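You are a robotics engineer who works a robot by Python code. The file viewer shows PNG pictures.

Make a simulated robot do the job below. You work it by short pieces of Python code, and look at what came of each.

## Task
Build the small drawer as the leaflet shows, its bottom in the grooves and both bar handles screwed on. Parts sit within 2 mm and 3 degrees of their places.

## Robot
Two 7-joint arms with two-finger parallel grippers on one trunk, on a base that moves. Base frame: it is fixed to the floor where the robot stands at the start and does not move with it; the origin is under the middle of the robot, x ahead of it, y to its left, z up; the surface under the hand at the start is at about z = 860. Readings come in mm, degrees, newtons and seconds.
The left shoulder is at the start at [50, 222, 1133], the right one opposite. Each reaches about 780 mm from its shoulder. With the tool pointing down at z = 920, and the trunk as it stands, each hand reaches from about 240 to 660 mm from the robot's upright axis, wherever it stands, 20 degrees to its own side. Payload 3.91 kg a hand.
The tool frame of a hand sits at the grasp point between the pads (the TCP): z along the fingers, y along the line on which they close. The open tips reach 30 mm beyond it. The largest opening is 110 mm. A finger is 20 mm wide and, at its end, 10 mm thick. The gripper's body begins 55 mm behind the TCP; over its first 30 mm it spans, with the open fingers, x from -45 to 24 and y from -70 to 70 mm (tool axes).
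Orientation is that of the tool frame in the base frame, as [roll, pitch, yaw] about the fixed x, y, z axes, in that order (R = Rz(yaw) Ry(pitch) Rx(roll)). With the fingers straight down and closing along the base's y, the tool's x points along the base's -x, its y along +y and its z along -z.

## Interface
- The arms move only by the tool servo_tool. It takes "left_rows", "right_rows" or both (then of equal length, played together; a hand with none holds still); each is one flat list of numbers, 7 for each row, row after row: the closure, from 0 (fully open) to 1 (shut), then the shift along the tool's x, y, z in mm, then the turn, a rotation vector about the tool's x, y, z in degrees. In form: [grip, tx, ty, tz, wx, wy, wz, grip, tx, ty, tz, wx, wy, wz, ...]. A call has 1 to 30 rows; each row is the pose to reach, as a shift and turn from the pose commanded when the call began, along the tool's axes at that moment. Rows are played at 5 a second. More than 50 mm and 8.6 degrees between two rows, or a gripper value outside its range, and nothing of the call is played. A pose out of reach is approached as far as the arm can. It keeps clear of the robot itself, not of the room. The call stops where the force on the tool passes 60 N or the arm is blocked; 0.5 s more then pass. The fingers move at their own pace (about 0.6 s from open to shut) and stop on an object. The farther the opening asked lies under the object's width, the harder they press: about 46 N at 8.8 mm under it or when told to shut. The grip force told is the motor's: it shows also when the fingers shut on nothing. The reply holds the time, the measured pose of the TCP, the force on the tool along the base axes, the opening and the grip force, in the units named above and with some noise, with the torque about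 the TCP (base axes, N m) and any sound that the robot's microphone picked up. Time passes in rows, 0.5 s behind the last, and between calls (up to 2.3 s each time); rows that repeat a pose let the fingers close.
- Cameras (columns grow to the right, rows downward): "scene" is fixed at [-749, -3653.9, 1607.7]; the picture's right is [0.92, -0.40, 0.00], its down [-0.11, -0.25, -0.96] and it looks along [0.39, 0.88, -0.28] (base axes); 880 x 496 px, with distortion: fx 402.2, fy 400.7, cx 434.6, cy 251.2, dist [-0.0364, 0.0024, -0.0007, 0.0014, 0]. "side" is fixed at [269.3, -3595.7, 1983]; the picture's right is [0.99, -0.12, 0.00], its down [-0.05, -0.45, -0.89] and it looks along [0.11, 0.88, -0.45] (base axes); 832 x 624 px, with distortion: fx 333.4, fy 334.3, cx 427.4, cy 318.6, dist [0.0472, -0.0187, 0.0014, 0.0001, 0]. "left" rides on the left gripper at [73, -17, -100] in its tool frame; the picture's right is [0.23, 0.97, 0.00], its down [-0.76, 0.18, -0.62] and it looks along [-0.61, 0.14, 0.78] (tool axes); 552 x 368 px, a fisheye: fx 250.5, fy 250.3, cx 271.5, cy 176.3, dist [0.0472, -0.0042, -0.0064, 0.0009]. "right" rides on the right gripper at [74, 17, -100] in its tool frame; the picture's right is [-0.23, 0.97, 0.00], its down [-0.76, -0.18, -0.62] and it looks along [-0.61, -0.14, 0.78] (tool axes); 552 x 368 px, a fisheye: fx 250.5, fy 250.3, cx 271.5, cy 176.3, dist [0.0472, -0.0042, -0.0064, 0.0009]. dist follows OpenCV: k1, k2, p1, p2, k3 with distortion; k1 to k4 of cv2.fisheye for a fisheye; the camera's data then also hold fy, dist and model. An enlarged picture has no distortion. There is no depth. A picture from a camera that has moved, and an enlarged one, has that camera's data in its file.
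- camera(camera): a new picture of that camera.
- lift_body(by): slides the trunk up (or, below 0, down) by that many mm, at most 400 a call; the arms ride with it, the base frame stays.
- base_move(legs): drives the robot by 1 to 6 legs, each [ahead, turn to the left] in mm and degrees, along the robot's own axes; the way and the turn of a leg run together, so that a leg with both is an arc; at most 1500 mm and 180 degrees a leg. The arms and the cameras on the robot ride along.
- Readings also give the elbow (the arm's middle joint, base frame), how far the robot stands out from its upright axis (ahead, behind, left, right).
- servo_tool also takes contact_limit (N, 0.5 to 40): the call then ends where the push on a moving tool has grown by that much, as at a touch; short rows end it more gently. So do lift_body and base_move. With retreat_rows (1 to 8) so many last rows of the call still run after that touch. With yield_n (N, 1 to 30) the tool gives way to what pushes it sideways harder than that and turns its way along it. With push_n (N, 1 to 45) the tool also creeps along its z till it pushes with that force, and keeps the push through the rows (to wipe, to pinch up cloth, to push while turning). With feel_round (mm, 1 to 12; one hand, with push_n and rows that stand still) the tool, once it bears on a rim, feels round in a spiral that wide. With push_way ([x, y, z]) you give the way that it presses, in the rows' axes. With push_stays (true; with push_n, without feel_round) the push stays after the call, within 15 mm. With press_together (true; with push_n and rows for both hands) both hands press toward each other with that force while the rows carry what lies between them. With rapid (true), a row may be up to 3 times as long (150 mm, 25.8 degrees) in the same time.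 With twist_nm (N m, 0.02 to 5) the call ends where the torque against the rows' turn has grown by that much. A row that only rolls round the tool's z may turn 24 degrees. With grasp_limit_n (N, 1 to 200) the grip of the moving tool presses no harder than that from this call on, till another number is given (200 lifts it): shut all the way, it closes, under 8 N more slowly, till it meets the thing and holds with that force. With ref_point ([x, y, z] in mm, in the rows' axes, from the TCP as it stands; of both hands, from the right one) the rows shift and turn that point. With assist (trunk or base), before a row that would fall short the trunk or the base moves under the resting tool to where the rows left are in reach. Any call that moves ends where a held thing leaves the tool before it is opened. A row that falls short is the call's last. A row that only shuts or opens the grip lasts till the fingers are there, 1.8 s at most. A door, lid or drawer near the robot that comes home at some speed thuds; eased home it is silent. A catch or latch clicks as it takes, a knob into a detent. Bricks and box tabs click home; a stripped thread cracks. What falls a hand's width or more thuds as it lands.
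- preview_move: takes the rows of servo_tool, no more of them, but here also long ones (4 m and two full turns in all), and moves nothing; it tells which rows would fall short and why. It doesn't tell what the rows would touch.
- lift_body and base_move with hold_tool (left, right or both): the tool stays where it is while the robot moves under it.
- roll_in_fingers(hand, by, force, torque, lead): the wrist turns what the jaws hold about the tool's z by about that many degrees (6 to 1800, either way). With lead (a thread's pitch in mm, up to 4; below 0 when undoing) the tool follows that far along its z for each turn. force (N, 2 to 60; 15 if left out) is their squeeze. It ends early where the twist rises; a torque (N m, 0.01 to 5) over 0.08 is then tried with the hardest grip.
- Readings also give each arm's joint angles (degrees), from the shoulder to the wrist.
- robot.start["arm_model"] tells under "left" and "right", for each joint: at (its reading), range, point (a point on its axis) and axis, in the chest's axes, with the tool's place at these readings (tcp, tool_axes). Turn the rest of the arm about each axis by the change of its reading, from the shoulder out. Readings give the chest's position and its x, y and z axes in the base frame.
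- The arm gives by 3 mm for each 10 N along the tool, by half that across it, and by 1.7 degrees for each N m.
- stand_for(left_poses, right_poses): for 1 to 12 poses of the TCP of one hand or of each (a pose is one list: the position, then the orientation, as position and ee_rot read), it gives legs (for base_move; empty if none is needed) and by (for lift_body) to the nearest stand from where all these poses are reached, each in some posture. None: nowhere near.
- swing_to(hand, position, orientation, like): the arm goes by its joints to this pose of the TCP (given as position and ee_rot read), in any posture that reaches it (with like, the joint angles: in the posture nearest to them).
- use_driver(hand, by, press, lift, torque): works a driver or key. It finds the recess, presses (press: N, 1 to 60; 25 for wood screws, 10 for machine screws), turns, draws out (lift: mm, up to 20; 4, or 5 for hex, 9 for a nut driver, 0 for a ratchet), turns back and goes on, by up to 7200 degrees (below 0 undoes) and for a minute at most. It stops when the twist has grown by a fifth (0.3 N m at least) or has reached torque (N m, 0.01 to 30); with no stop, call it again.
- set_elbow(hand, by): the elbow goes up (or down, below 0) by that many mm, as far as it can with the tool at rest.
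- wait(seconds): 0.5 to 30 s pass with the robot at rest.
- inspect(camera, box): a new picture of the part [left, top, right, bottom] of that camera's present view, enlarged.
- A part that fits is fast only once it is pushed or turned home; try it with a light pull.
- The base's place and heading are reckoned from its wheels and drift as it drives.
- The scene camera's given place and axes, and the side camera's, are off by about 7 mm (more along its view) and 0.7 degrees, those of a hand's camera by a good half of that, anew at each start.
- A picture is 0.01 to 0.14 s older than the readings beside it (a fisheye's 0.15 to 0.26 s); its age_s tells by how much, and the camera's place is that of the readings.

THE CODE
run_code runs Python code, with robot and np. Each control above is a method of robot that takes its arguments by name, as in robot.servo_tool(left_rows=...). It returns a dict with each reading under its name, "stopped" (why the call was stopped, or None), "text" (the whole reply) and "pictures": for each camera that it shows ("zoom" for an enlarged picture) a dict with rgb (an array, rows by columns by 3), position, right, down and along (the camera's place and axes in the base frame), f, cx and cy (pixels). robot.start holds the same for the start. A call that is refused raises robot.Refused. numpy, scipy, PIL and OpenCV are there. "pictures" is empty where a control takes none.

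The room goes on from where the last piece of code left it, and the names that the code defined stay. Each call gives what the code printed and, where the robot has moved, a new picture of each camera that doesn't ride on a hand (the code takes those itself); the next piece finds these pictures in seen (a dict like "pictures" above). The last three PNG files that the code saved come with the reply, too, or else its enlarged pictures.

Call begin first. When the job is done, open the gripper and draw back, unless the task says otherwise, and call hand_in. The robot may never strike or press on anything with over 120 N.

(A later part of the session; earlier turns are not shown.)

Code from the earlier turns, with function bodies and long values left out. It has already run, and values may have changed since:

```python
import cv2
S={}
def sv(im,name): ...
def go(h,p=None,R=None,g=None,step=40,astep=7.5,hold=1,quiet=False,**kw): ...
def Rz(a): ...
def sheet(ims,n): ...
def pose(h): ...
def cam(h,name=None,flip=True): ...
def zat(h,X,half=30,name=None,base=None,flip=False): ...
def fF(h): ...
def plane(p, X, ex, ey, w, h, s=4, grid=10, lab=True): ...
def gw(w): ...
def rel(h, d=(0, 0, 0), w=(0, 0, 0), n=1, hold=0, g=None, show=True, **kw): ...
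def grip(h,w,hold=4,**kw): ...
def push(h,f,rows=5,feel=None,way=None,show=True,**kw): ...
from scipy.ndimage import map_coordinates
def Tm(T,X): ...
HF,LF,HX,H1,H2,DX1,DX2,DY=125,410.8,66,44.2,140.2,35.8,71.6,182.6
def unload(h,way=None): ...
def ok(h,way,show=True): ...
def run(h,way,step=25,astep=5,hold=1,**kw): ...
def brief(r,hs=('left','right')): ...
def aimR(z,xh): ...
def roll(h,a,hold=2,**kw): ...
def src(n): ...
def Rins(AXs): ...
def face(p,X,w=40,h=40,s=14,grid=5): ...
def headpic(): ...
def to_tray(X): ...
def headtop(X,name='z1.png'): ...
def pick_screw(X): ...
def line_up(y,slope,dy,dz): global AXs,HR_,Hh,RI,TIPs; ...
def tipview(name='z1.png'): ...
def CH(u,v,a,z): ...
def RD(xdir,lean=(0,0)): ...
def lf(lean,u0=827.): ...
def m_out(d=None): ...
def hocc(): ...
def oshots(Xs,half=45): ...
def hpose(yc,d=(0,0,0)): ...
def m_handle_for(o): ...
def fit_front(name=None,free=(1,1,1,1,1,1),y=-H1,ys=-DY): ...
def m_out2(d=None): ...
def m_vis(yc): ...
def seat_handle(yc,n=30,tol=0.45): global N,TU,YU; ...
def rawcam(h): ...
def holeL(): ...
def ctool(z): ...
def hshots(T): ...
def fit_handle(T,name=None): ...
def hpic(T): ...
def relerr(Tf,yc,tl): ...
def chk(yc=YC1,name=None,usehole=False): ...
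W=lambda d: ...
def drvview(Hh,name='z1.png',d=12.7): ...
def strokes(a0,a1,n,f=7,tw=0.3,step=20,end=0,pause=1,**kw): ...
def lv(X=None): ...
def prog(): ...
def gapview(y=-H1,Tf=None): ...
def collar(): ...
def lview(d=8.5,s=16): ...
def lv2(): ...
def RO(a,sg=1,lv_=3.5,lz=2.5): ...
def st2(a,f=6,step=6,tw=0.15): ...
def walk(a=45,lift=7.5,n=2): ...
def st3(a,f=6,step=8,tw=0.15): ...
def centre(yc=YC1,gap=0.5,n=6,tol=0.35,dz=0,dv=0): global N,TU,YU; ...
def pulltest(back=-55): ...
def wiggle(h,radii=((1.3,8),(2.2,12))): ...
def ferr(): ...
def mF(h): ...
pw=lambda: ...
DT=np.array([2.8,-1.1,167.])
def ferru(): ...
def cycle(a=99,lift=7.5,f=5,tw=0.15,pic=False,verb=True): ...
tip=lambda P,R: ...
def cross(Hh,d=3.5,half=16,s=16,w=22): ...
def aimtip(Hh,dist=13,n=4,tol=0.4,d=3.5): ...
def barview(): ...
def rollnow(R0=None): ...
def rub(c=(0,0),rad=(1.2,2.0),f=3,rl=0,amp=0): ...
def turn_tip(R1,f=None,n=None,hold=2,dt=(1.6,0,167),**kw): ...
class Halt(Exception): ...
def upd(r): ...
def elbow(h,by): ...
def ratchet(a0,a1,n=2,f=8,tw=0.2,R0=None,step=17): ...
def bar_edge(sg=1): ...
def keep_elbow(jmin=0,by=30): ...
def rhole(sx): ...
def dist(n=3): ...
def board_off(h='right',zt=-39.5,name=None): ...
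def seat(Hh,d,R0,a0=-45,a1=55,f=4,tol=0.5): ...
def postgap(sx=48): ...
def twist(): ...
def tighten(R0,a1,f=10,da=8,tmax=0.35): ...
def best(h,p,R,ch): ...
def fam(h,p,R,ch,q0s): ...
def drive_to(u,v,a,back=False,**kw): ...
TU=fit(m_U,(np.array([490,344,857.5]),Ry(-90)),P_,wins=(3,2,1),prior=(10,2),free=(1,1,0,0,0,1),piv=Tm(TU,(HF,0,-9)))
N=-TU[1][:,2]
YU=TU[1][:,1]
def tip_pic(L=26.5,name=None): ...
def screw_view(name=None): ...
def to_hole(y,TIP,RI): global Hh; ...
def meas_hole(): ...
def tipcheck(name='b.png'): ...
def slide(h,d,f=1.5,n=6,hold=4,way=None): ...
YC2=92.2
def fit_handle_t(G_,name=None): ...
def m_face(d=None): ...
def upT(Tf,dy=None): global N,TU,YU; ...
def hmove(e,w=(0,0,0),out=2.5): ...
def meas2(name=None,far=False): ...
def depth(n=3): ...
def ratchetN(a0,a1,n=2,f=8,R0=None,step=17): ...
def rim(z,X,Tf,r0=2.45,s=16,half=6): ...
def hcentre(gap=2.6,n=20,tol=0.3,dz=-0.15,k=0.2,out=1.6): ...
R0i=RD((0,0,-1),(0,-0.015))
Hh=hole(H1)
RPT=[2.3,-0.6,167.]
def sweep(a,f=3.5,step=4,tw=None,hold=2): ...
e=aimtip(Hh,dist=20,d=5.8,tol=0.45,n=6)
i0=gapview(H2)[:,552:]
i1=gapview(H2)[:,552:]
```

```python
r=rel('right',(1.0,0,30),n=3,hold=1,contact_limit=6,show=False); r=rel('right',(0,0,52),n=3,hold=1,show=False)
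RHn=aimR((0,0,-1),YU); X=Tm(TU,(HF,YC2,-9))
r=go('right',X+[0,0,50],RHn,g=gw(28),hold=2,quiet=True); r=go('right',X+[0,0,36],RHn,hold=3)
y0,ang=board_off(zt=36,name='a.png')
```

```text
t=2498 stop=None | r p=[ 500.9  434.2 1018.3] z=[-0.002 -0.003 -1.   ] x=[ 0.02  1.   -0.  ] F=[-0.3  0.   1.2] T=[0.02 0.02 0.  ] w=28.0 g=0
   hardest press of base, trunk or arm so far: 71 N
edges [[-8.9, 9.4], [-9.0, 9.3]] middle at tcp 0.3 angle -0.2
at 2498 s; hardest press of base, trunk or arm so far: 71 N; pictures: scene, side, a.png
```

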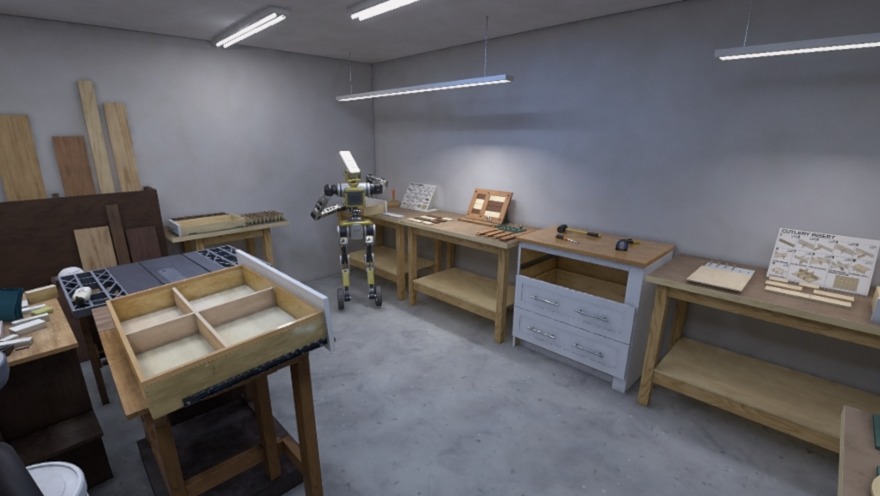

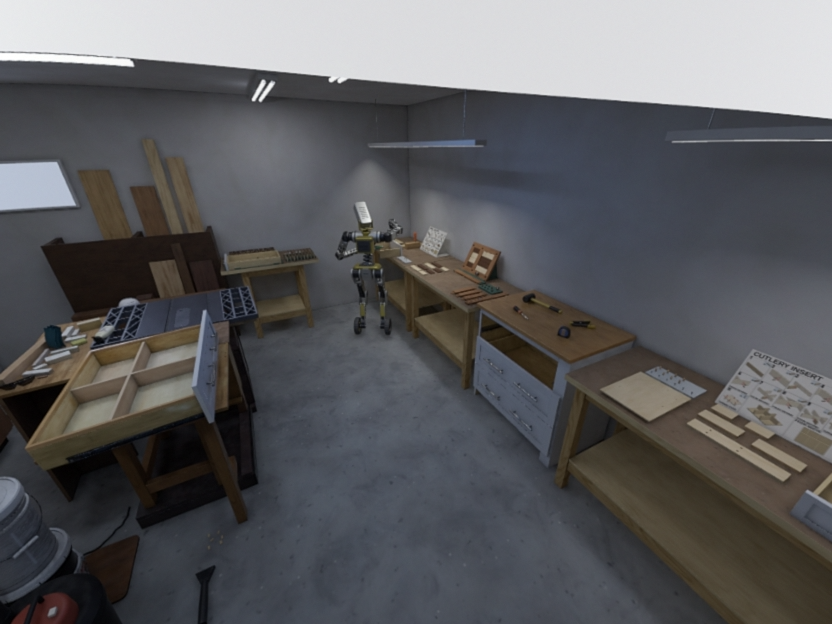

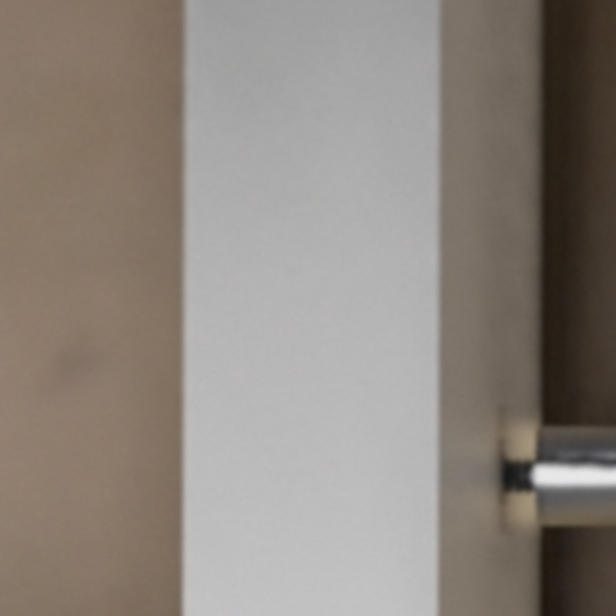

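```python
r=go('right',X+[0.2,0,-39.5],RHn,hold=3,step=15,contact_limit=5); y0,ang=board_off()
if abs(y0)>1.0: rel('right',N*y0,n=2,hold=3,show=False); board_off()
r=grip('right',19,hold=2,show=False); r=grip('right',0,hold=4); print(bar_edge()); sv(barview(),'a.png')
Hh=rhole(48); R7=RO(-40,-1,6,2.5)
way=[(tip(Hh-N*50-YU*60,R7),R7),(tip(Hh-N*45,R7),R7),(tip(Hh-N*30,R7),R7)]
if ok('left',way): run('left',way,hold=3)
e=aimtip(Hh,dist=24,d=5.2,tol=0.45,n=6); sv(cv2.resize(cross.im,None,fx=2,fy=2),'b.png')
```

```text
t=2502 stop=None | r p=[500.5 435.4 943.1] z=[ 0.005  0.003 -1.   ] x=[0.02 1.   0.  ] F=[ 0.1 -0.3  0. ] T=[-0.03  0.01 -0.01] w=28.0 g=0
   hardest press of base, trunk or arm so far: 71 N
edges [[-8.1, 10.4], [-8.1, 10.3]] middle at tcp 1.1 angle 0.0
edges [[-9.9, 8.4], [-9.8, 8.5]] middle at tcp -0.8 angle 0.1
t=2505 stop=None | r p=[501.6 434.7 942.2] z=[ 0.     0.003 -1.   ] x=[0.01 1.   0.  ] F=[-0.4 -0.5 -0.5] T=[0.01 0.11 0.02] w=18.1 g=46
   hardest press of base, trunk or arm so far: 71 N
(array([2.66, 2.42]), 17)
every row is in reach
t=2510 stop=None | l p=[297.3 467.6 932.9] z=[ 0.995  0.093 -0.039] x=[-0.1   0.76 -0.64] F=[-0.2  0.1 -1.6] T=[0.01 0.05 0.01] w=26.4 g=46
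   hardest press of base, trunk or arm so far: 71 N
[29.5, 25.8, -43.5, 93.7, 95.1, -19.2, -106.1]
cross q=0.90 ang 15  head-tip [24.52 -1.61 -0.99]
cross q=0.81 ang 15  head-tip [24.32 -0.08  0.01]
at 2512 s; hardest press of base, trunk or arm so far: 71 N; pictures: scene, side, a.png, b.png
```

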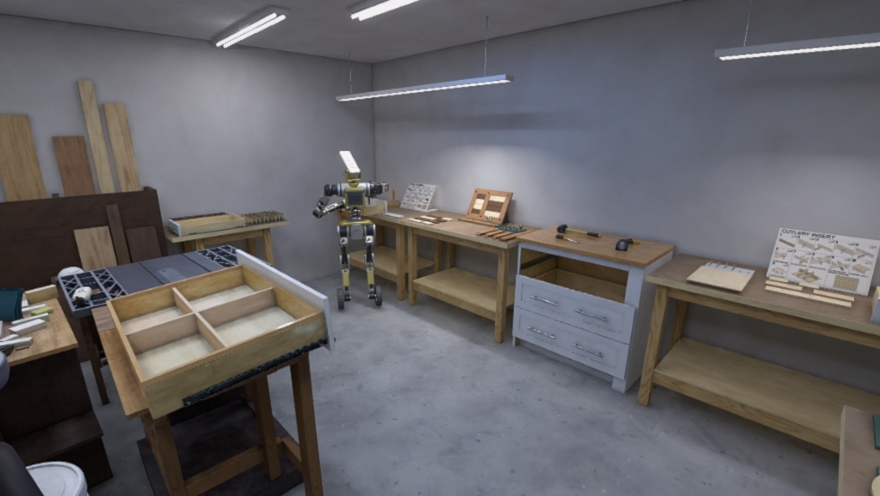

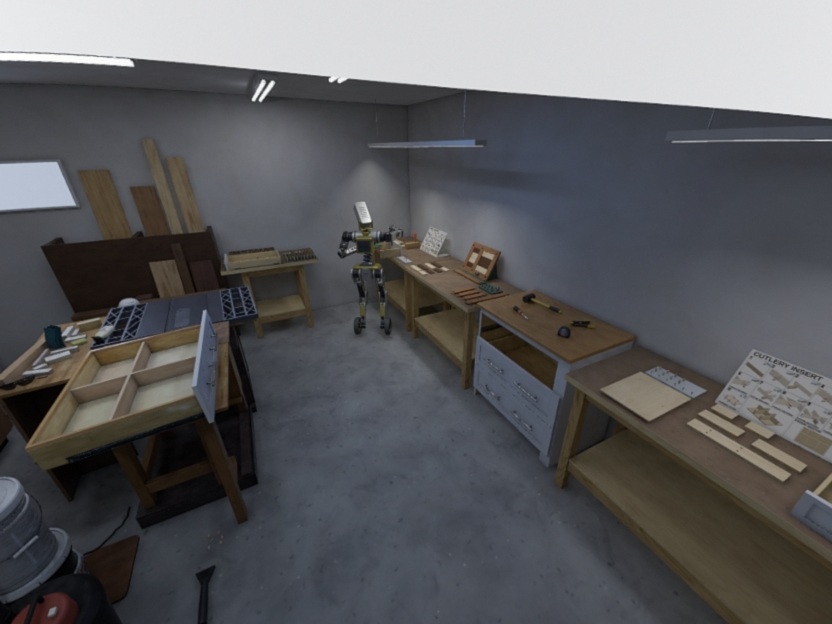

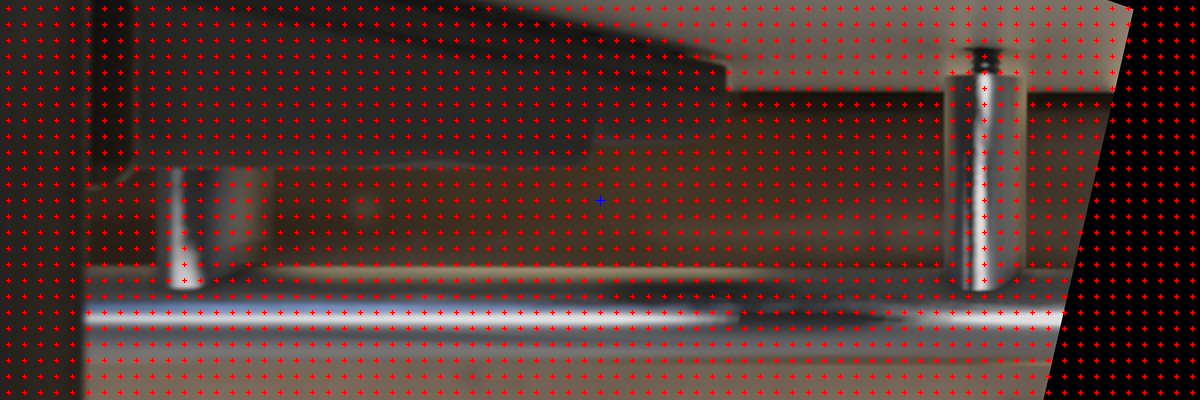

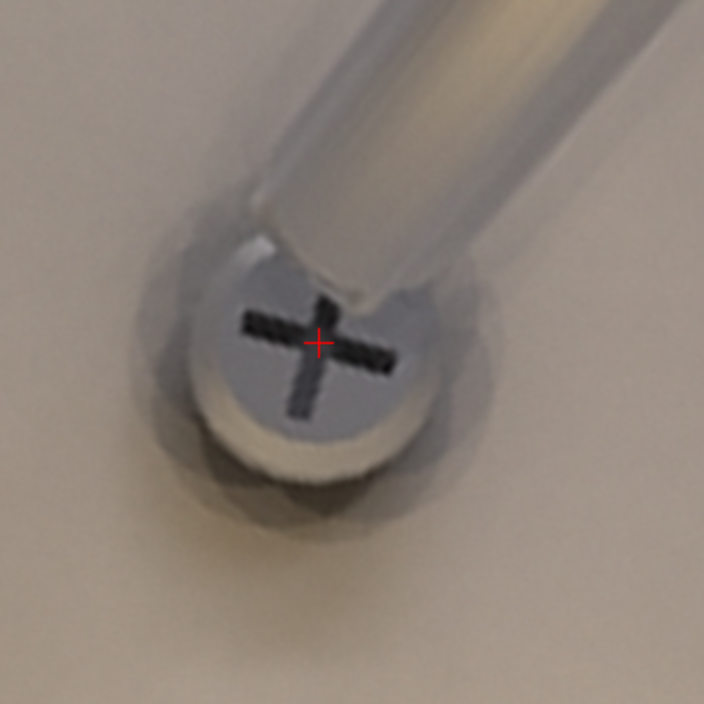

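```python
R35=RO(0,-1,3.5,2.5)
rel('left',W((e[0]-4,e[1],e[2])),n=3,hold=1,show=False); turn_tip(R35@Rz(-35),dt=DT,contact_limit=3)
push('left',3,rows=7,way=N,show=False); print(dist(5)); i0=lview(4,16)
r=sweep(52,f=4,step=3); print(dist(5),S['left_joint angles'])
r=push('left',9,rows=6,show=False); print(dist(5),bar_edge(),fF('left')); sv(i0,'a.png'); sv(barview(),'b.png')
```

```text
t=2514 stop=None | l p=[317.7 473.9 932.1] z=[ 0.998  0.049 -0.038] x=[-0.06  0.81 -0.58] F=[-0.2 -0.2 -1.2] T=[0.01 0.04 0.03] w=26.4 g=46
   hardest press of base, trunk or arm so far: 71 N
11.6
9.3 [29.5, 16.6, -37.0, 85.8, 94.7, -27.9, -169.3]
9.1 (array([3.17, 4.94]), 17) [-8.1  -0.03  0.2 ]
at 2521 s; hardest press of base, trunk or arm so far: 71 N; pictures: scene, side, a.png, b.png
```

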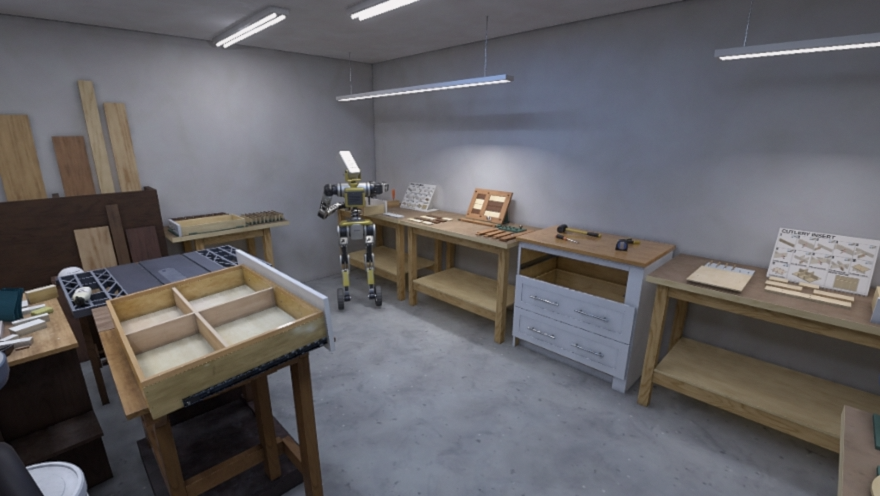

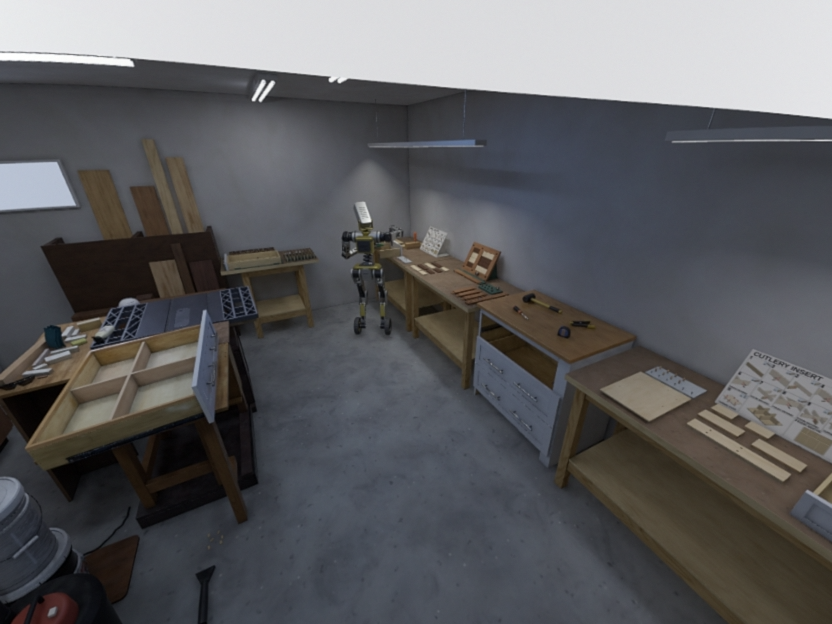

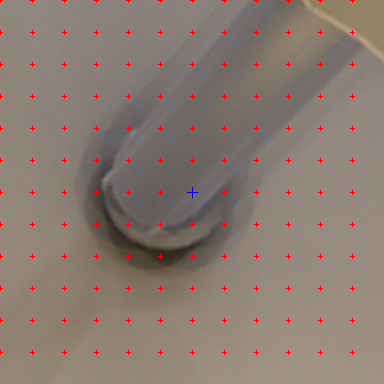

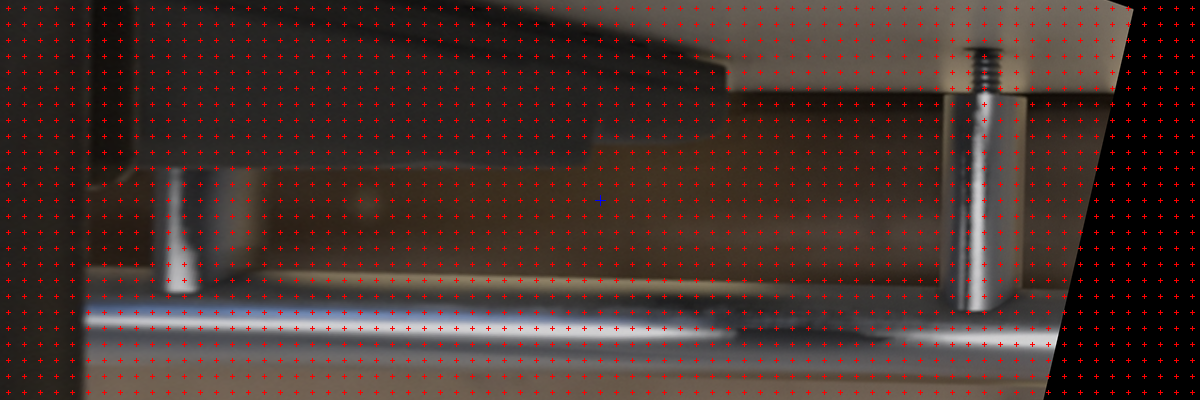

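```python
def postgap(sx=48.5):
    b=cam('right'); tl=ctool(b); X=Tm(tl,(sx-1,12,19)); z=zat('right',X,24,base=b); return plane(z,X,tl[1][:,0],tl[1][:,1],16,11,22,1)
ims=[postgap()]
for i in range(3):
    keep_elbow(3,25); r=ratchet(-37,17,3,f=9,tw=None,step=18); print('   ',bar_edge()); ims.append(postgap())
    if r['stopped']: break
sv(sheet(ims,4),'a.png')
```

```text
t2526  roll 17 j2 13.0 j6 -32 j7 -171 FL [-7.88 -0.01 -1.1 ] TL [-0.01  0.03  0.11] FR [7.33 0.84 0.1 ] d 9.7 []
    (array([3.12, 4.94]), 17)
t2531  roll 17 j2 11.2 j6 -34 j7 -171 FL [-9.47  0.58 -0.9 ] TL [-0.01  0.04  0.13] FR [ 7.91  0.1  -0.4 ] d 10.9 []
    (array([3.16, 4.93]), 17)
t2537  roll 17 j2 10.4 j6 -34 j7 -168 FL [-10.02   0.24  -2.5 ] TL [-0.02  0.39  0.18] FR [7.64 0.52 0.  ] d 6.3 []
    (array([3.09, 2.99]), 16)
at 2537 s; hardest press of base, trunk or arm so far: 71 N; pictures: scene, side, a.png
```

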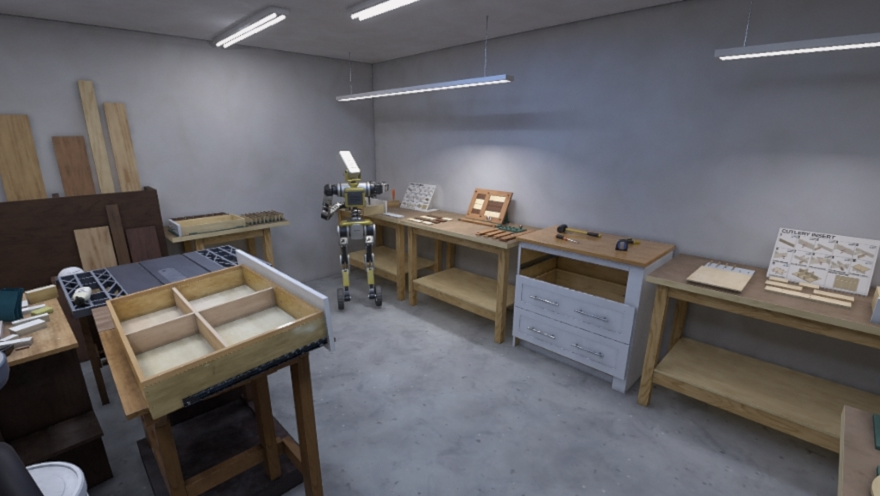

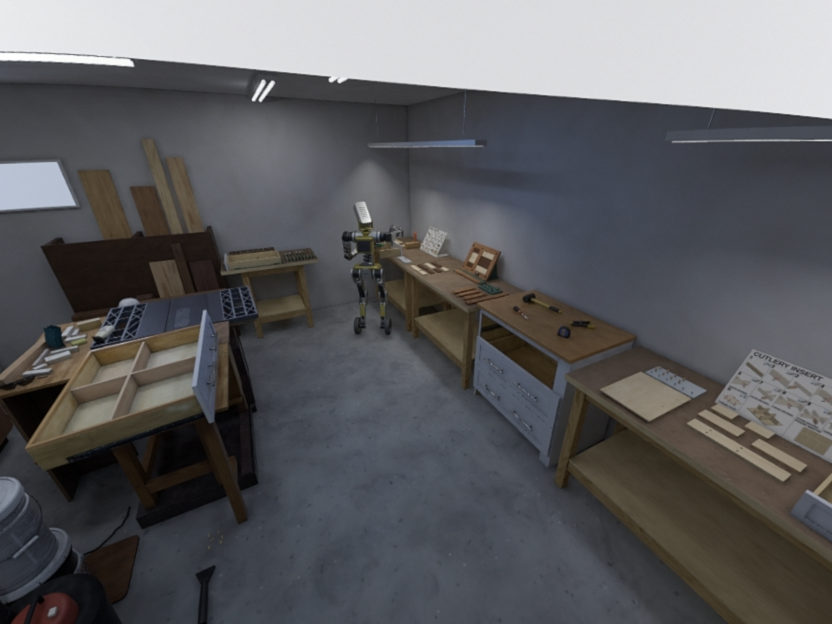

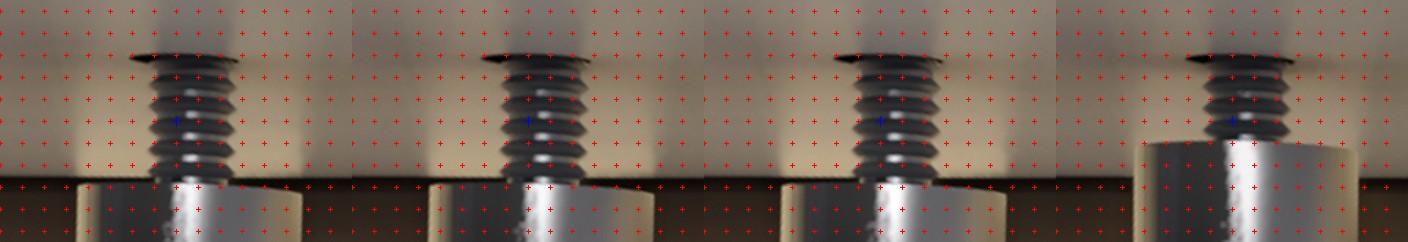

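```python
def headoff(Hh,d=3.1,s=16,w=22,rtop=3.1,rout=4.0,hh=3.1):
    zl=zat('left',Hh-N*d,16); tl=ctool(zl); tp=Tm(tl,DT); X0=tp+N*((Hh-N*d-tp)@N)
    im=plane(zl,X0,-YU,(0,0,-1),w,w,s,0); g=cv2.GaussianBlur(im.astype(np.float32).mean(2),(0,0),1.2)
    c=zl['position']-X0; sl=np.array([c@-YU,-c[2]])/(-c@N); ax=tl[1][:,2]; sh=sl+np.array([ax@-YU,-ax[2]]); a0=np.arctan2(sh[1],sh[0])
    cs=np.arange(-4,4.01,0.08); CX,CY=np.meshgrid(cs,cs); sc=np.zeros_like(CX)
    for r0,off in ((rout,sl*hh*0.8),(rtop,sl*0)):
        for t in a0+np.radians(np.arange(-100,101,8)):
            f=lambda r:map_coordinates(g,[(CY+off[1]+np.sin(t)*r+w/2)*s-.5,(CX+off[0]+np.cos(t)*r+w/2)*s-.5],order=1)
            sc+=np.minimum(np.abs(f(r0+0.15)-f(r0-0.15)),25)
    i=np.unravel_index(sc.argmax(),sc.shape); cx,cy=CX[i],CY[i]
    cv2.circle(im,(int((cx+w/2)*s),int((cy+w/2)*s)),int(rtop*s),(255,0,0),1); cv2.drawMarker(im,(int(w/2*s),int(w/2*s)),(0,0,255),0,9,1)
    headoff.im=im; e=np.array([0,-cx,-cy]); print('  head-tip at contact',np.round(e[1:],2),'q %.1f'%(sc.max()/52)); return e
unload('left'); r=rel('left',-N*28,n=3,hold=1,show=False); Hh=rhole(48.5)
R7=RO(-35,-1,4,2.5); r=go('left',tip(Hh-N*30,R7),R7,hold=3,astep=6,quiet=True)
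e=aimtip(Hh,dist=22,d=5.2,tol=0.45,n=6); i0=cross.im
rel('left',W((e[0]-3,e[1],e[2])),n=3,hold=2,contact_limit=3,show=False); push('left',2.5,rows=7,way=N,show=False); print(dist(5))
e=headoff(Hh,3.6); sv(cv2.resize(np.hstack([i0,headoff.im]),None,fx=2,fy=2),'a.png')
```

```text
cross q=0.44 ang 70  head-tip [24.   -4.41  0.91]
no cross
Traceback (most recent call last):
  File "code292", line 16, in <module>
    rel('left',W((e[0]-3,e[1],e[2])),n=3,hold=2,contact_limit=3,show=False); push('left',2.5,rows=7,way=N,show=False); print(dist(5))
                  ~^^^
TypeError: 'NoneType' object is not subscriptable
at 2542 s; hardest press of base, trunk or arm so far: 71 N; pictures: scene, side, 4802_zoom.png
```

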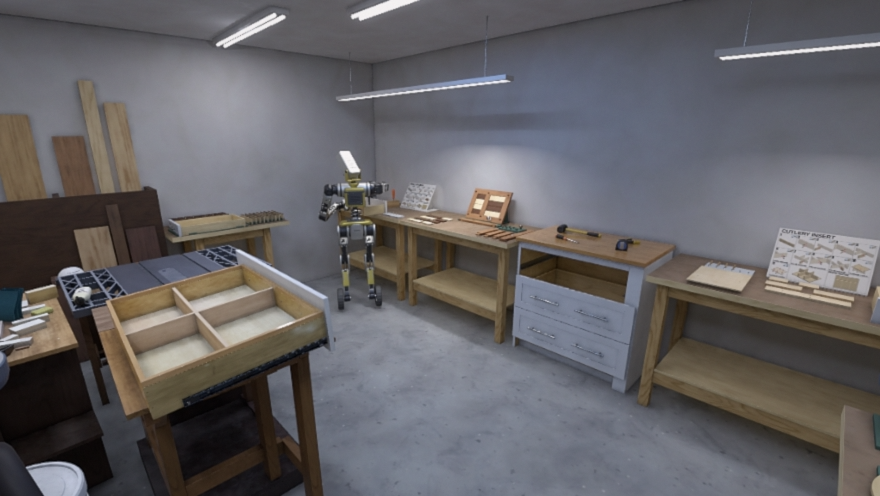

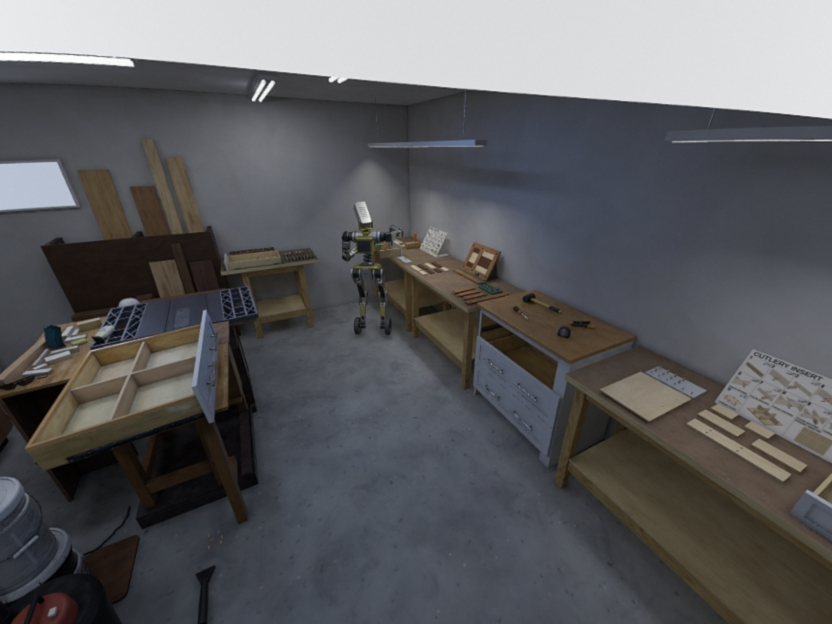

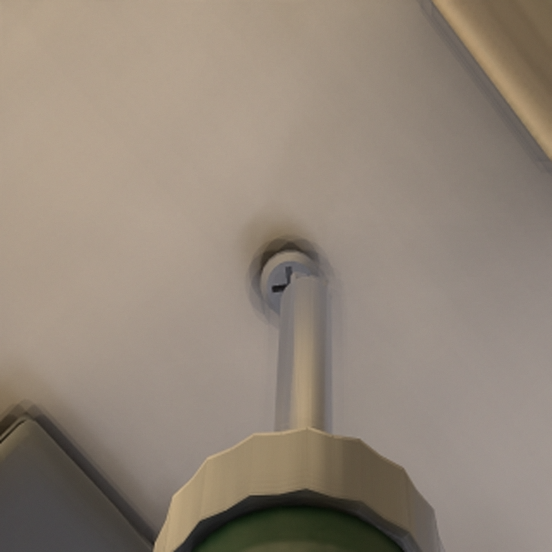

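```python
r=rel('left',-N*25,n=3,hold=3,show=False)
def drv_check(name='a.png'):
    b=cam('left'); tl=ctool(b); z=zat('left',Tm(tl,DT),12,base=b); a=plane(z,Tm(tl,DT),tl[1][:,1],-tl[1][:,0],20,20,24,1)
    zr=zat('right',Tm(tl,DT),30); c=plane(zr,Tm(tl,DT),N,-YU,30,20,24,1); sv(np.hstack([a,c]),name); print(zr['position']-Tm(tl,DT),tl[1][:,0])
drv_check()
```

```text
[ 88.54  21.08 119.51] [-0.07  0.81 -0.58]
at 2543 s; hardest press of base, trunk or arm so far: 71 N; pictures: scene, side, a.png
```

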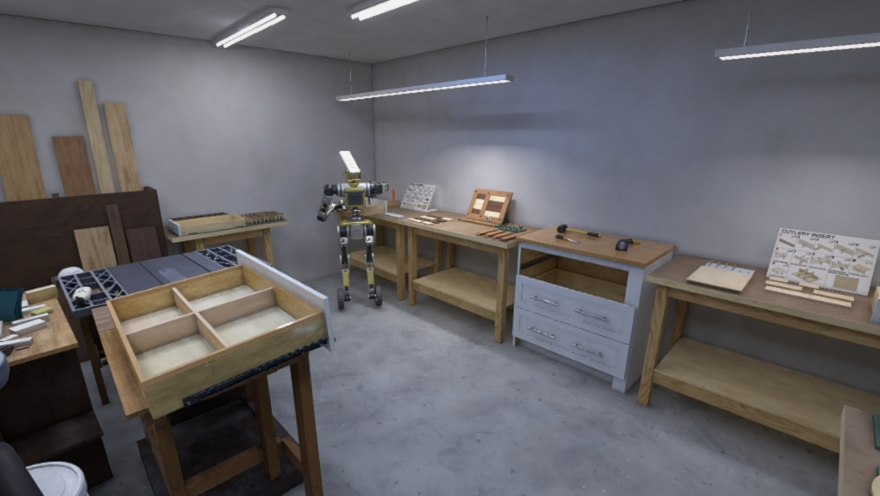

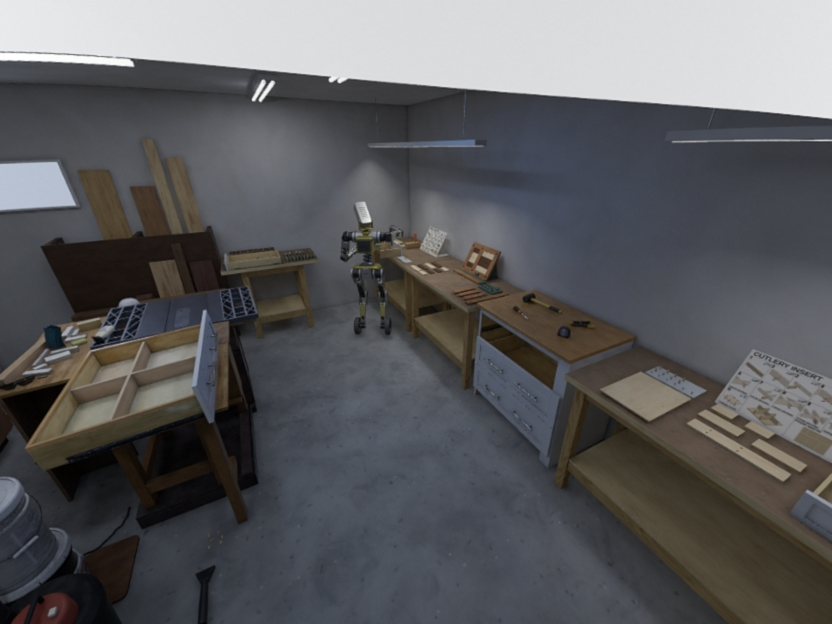

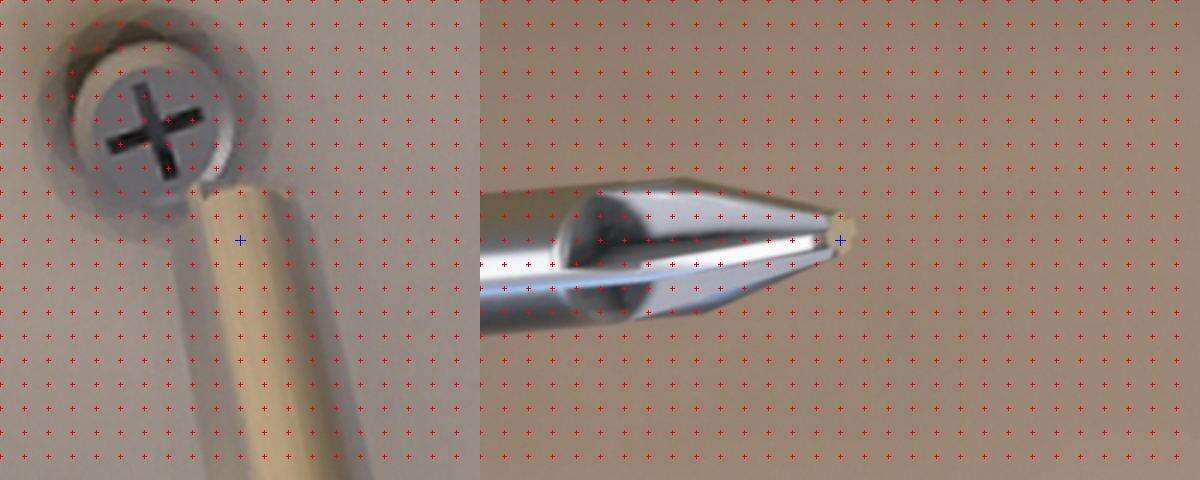

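```python
def aimtip(Hh,dist=13,n=4,tol=0.4,d=3.5):
    for i in range(n):
        e=cross(Hh,d)
        if cross.q<0.55:
            rel('left',W((-14,0,0)),n=2,hold=3,show=False); e=cross(Hh,d)
            if cross.q<0.55: raise Halt('no cross')
        if abs(e[1])<tol and abs(e[2])<tol and abs(e[0]-dist)<3: return e
        k=1 if np.hypot(e[1],e[2])>1.5 else 0.5
        rel('left',W((-2.5,0,0)),hold=1,show=False); rel('left',W((2.5+e[0]-dist,k*e[1],k*e[2])),n=2,hold=3,show=False)
    return cross(Hh,d)
e=aimtip(Hh,dist=26,d=5.2,tol=0.6,n=5); i0=cross.im
rel('left',W((e[0]-3,e[1]*.5,e[2]*.5)),n=3,hold=2,contact_limit=3,show=False); push('left',2.5,rows=7,way=N,show=False); print(dist(5))
e=headoff(Hh,3.6); sv(cv2.resize(np.hstack([i0,headoff.im]),None,fx=2,fy=2),'a.png')
```

```text
cross q=0.90 ang 35  head-tip [50.4  -3.2   1.01]
cross q=0.75 ang 35  head-tip [24.81 -0.34  0.53]
12.0
  head-tip at contact [ 1.12 -0.4 ] q 13.9
at 2548 s; hardest press of base, trunk or arm so far: 71 N; pictures: scene, side, a.png
```

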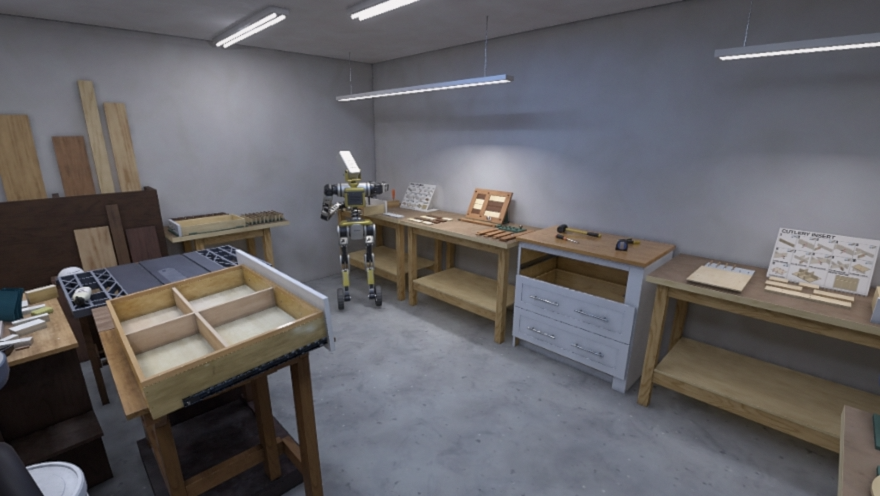

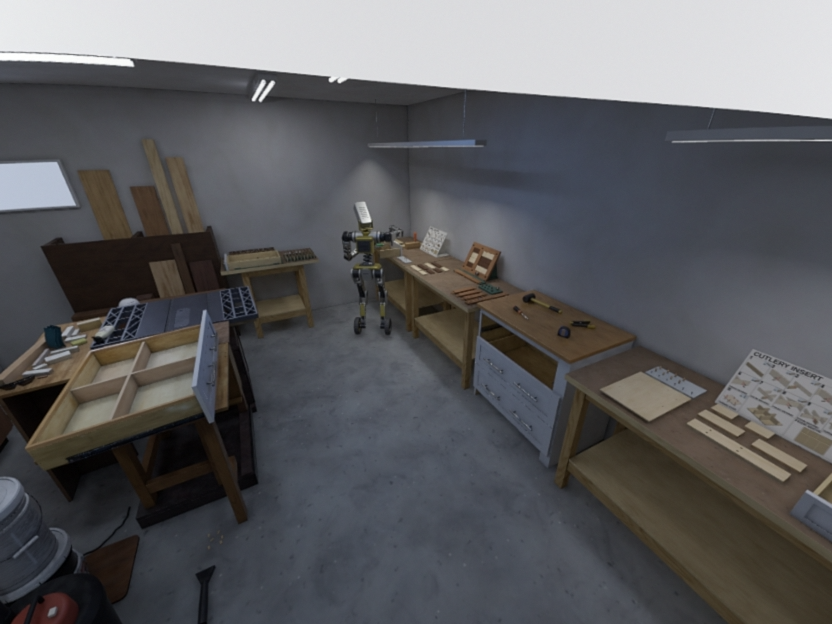

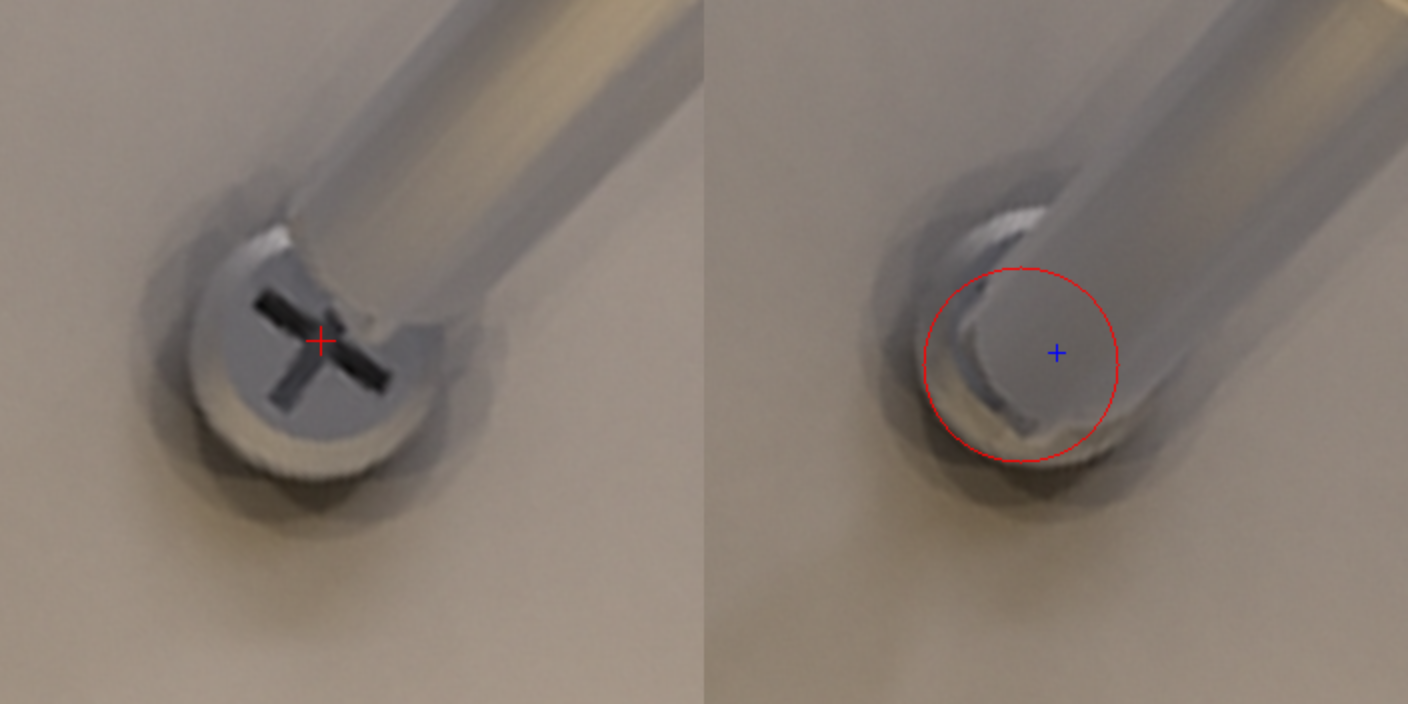

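```python
def learn_head(Hh,d,s=16,w=22):
    e=cross(Hh,d); zl=zat('left',cross.X,16); tl=ctool(zl); X=Tm(tl,DT)+W(e)
    im=plane(zl,X,-YU,(0,0,-1),12,12,s,0).astype(np.float32); yy,xx=(np.mgrid[0:12*s,0:12*s]+.5)/s-6
    c=zl['position']-X; sl=np.array([c@-YU,-c[2]])/(-c@N); ax=tl[1][:,2]; sh=sl+np.array([ax@-YU,-ax[2]]); sh/=np.linalg.norm(sh)
    r=np.hypot(xx,yy); m=((r>3.3)&(r<5.0)&((xx*sh[0]+yy*sh[1]>1.5)|(np.abs(-xx*sh[1]+yy*sh[0])>3.9)&(xx*sh[0]+yy*sh[1]>-1))).astype(np.float32)
    learn_head.T=(im,m); return e
def headoff(Hh,d=3.1,s=16,w=20):
    zl=zat('left',Hh-N*d,16); tl=ctool(zl); X0=Tm(tl,DT)
    im=plane(zl,X0,-YU,(0,0,-1),w,w,s,0); T,m=learn_head.T; f=lambda a:cv2.GaussianBlur(a.astype(np.float32).mean(2),(0,0),1.2)
    M=np.nan_to_num(cv2.matchTemplate(f(im),f(T),cv2.TM_CCOEFF_NORMED,mask=m)); _,v,_,loc=cv2.minMaxLoc(M)
    cx,cy=loc[0]/s+6-w/2,loc[1]/s+6-w/2
    cv2.circle(im,(int((cx+w/2)*s),int((cy+w/2)*s)),int(3.1*s),(255,0,0),1); cv2.drawMarker(im,(int(w/2*s),int(w/2*s)),(0,0,255),0,9,1)
    headoff.im=im; e=np.array([0,-cx,-cy]); print('  head-tip at contact',np.round(e[1:],2),'q %.2f'%v); headoff.q=v; return e
def land(Hh,d,dist_=26):
    e=aimtip(Hh,dist=dist_,d=d,tol=0.6,n=4); e=learn_head(Hh,d)
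    rel('left',W((e[0]-3,e[1]*.7,e[2]*.7)),n=3,hold=2,contact_limit=3,show=False); push('left',2.2,rows=7,way=N,show=False); ims=[]
    for i in range(5):
        e=headoff(Hh,d); ims.append(headoff.im)
        if headoff.q<0.6 or np.hypot(e[1],e[2])<0.4: break
        n_=np.hypot(e[1],e[2]); R0=pose('left')[1]; dd=R0.T@W(e*(1+0.2/n_)); rows=[]
        for k in (0.5,1,1,1,1): rows+=[1.]+[float(x) for x in dd*k]+[0,0,0]
        upd(robot.servo_tool(left_rows=rows,push_n=2.0,push_way=pw()))
    sv(np.hstack(ims),'a.png'); print('dist',dist(5))
rel('left',-N*28,n=3,hold=3,show=False); land(Hh,5.2)
```

```text
cross q=0.86 ang 35  head-tip [28.31  0.18  0.72]
cross q=0.86 ang 35  head-tip [22.58  1.13  0.25]
cross q=0.79 ang 35  head-tip [27.23 -0.43  0.67]
cross q=0.83 ang 35  head-tip [25.71 -0.05 -0.13]
cross q=0.83 ang 35  head-tip [25.71 -0.05 -0.13]
  head-tip at contact [ 0.38 -0.  ] q 0.98
dist 11.6
at 2558 s; hardest press of base, trunk or arm so far: 71 N; pictures: scene, side, a.png
```

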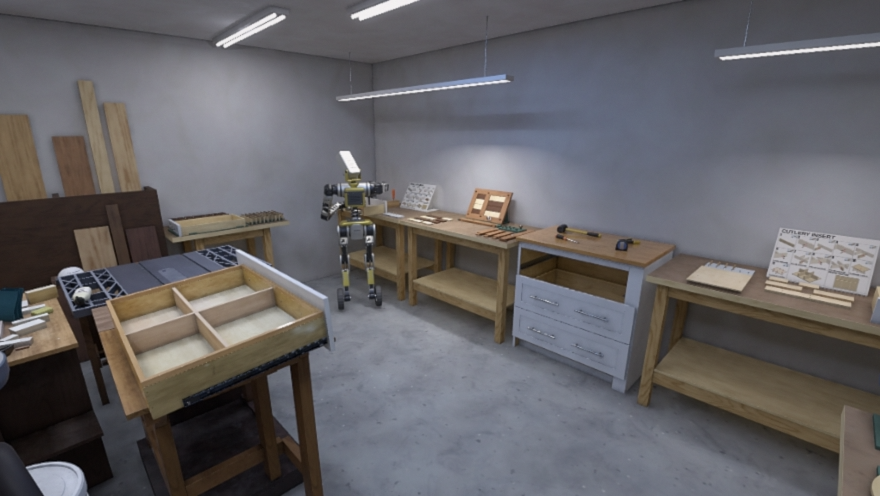

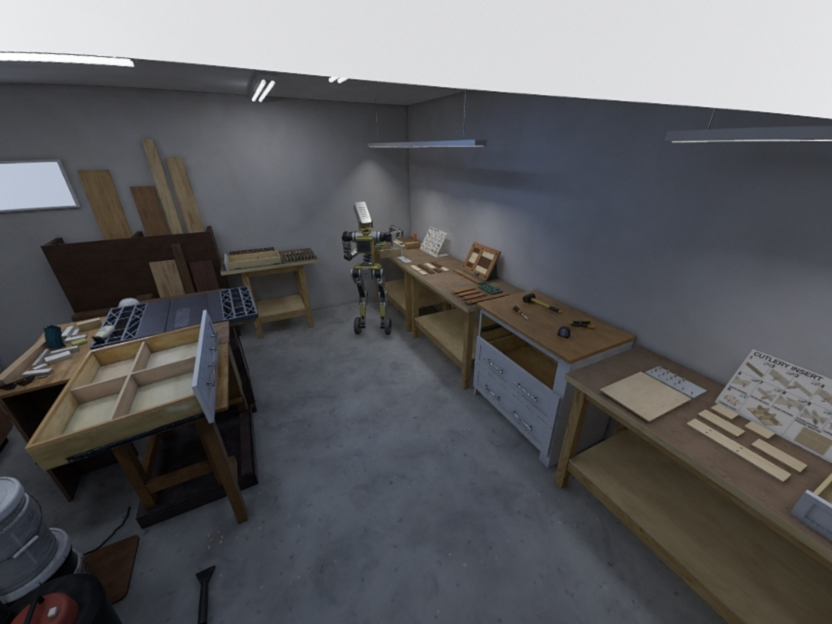

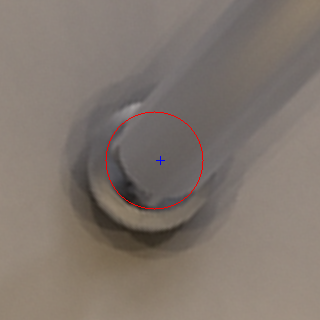

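```python
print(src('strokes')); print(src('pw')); print(RPT)
print('roll',rollnow(R35),'dist',dist(4),'bar',bar_edge())
g0=postgap(48.5)
r=sweep(48,f=4,step=3); brief(r,('left',))
print('roll',rollnow(R35),'dist',dist(4),'bar',bar_edge(), S['left_joint angles'])
g1=postgap(48.5)
sv(np.hstack([g0,g1]),'a.png'); sv(lview(),'b.png')
```

```text
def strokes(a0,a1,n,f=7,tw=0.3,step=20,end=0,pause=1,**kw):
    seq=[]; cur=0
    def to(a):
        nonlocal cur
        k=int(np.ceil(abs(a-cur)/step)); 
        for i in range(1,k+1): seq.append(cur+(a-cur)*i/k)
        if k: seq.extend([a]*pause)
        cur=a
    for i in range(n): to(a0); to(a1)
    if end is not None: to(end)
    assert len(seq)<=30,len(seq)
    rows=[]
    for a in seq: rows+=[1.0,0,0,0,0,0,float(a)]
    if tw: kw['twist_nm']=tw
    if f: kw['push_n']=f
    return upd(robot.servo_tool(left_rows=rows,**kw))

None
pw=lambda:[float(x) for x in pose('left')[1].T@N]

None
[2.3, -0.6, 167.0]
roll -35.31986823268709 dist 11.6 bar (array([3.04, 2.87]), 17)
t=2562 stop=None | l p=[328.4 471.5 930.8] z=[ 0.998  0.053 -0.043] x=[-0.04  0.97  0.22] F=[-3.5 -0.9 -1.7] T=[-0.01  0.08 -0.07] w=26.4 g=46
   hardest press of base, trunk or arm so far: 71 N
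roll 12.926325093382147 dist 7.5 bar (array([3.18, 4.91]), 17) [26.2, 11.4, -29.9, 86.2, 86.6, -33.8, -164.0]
at 2562 s; hardest press of base, trunk or arm so far: 71 N; pictures: scene, side, a.png, b.png
```

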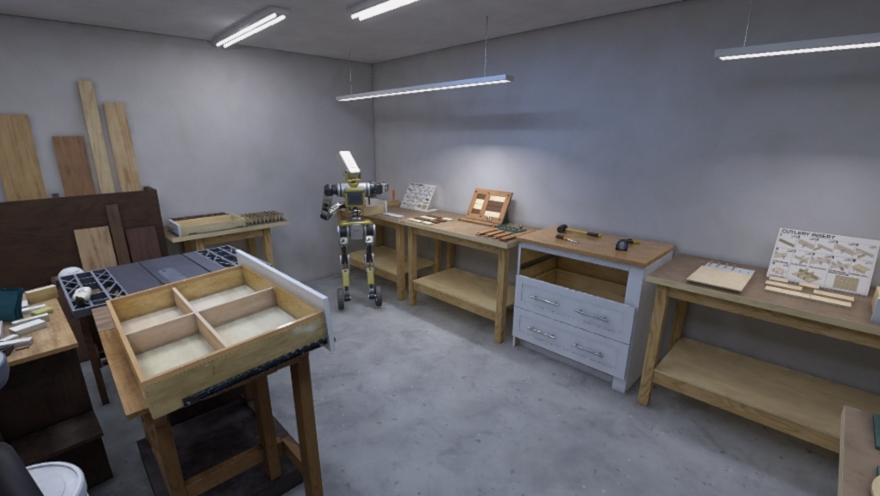

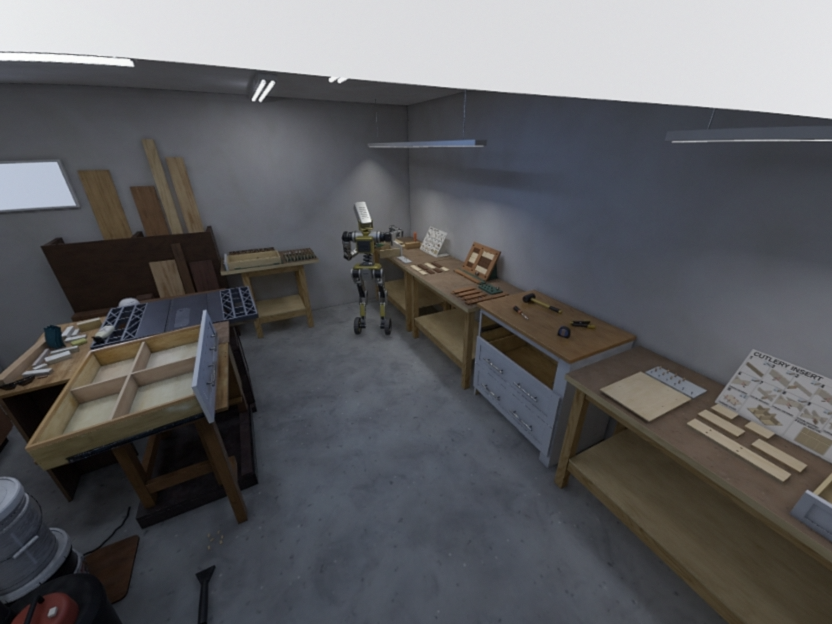

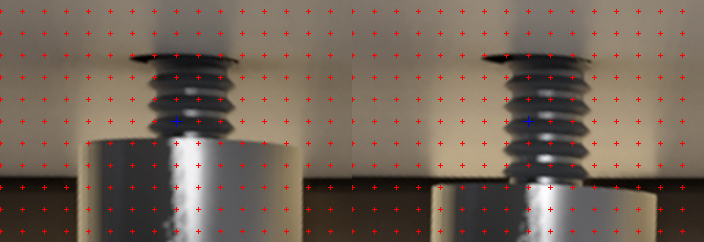

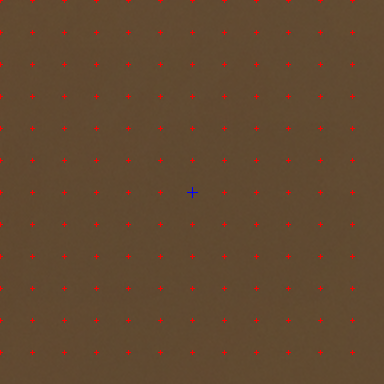

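```python
r=push('left',9,rows=6,show=True)
print('dist',dist(4),'bar',bar_edge()); g0=postgap(48.5)
for i in range(2):
    r=ratchet(-37,15,3,f=9,tw=None,step=18)
    print('bar',bar_edge())
g1=postgap(48.5)
sv(np.hstack([g0,g1]),'a.png')
```

```text
t=2563 stop=None | l p=[327.9 472.1 931.9] z=[ 0.998  0.048 -0.044] x=[-0.04  0.97  0.22] F=[-7.6 -1.1 -0.4] T=[ 0.01  0.07 -0.18] w=26.4 g=46
   hardest press of base, trunk or arm so far: 71 N
dist 8.9 bar (array([3.11, 4.95]), 17)
t2568  roll 15 j2 10.8 j6 -34 j7 -166 FL [-9.54 -1.64 -1.6 ] TL [-0.03  0.11 -0.09] FR [7.69 0.07 0.7 ] d 8.4 []
bar (array([3.14, 4.87]), 17)
t2573  roll 15 j2 10.6 j6 -34 j7 -167 FL [-8.01 -1.24 -1.6 ] TL [-0.02  0.1  -0.17] FR [ 7.05  0.95 -0.6 ] d 7.8 []
bar (array([3.16, 4.82]), 17)
at 2573 s; hardest press of base, trunk or arm so far: 71 N; pictures: scene, side, a.png
```

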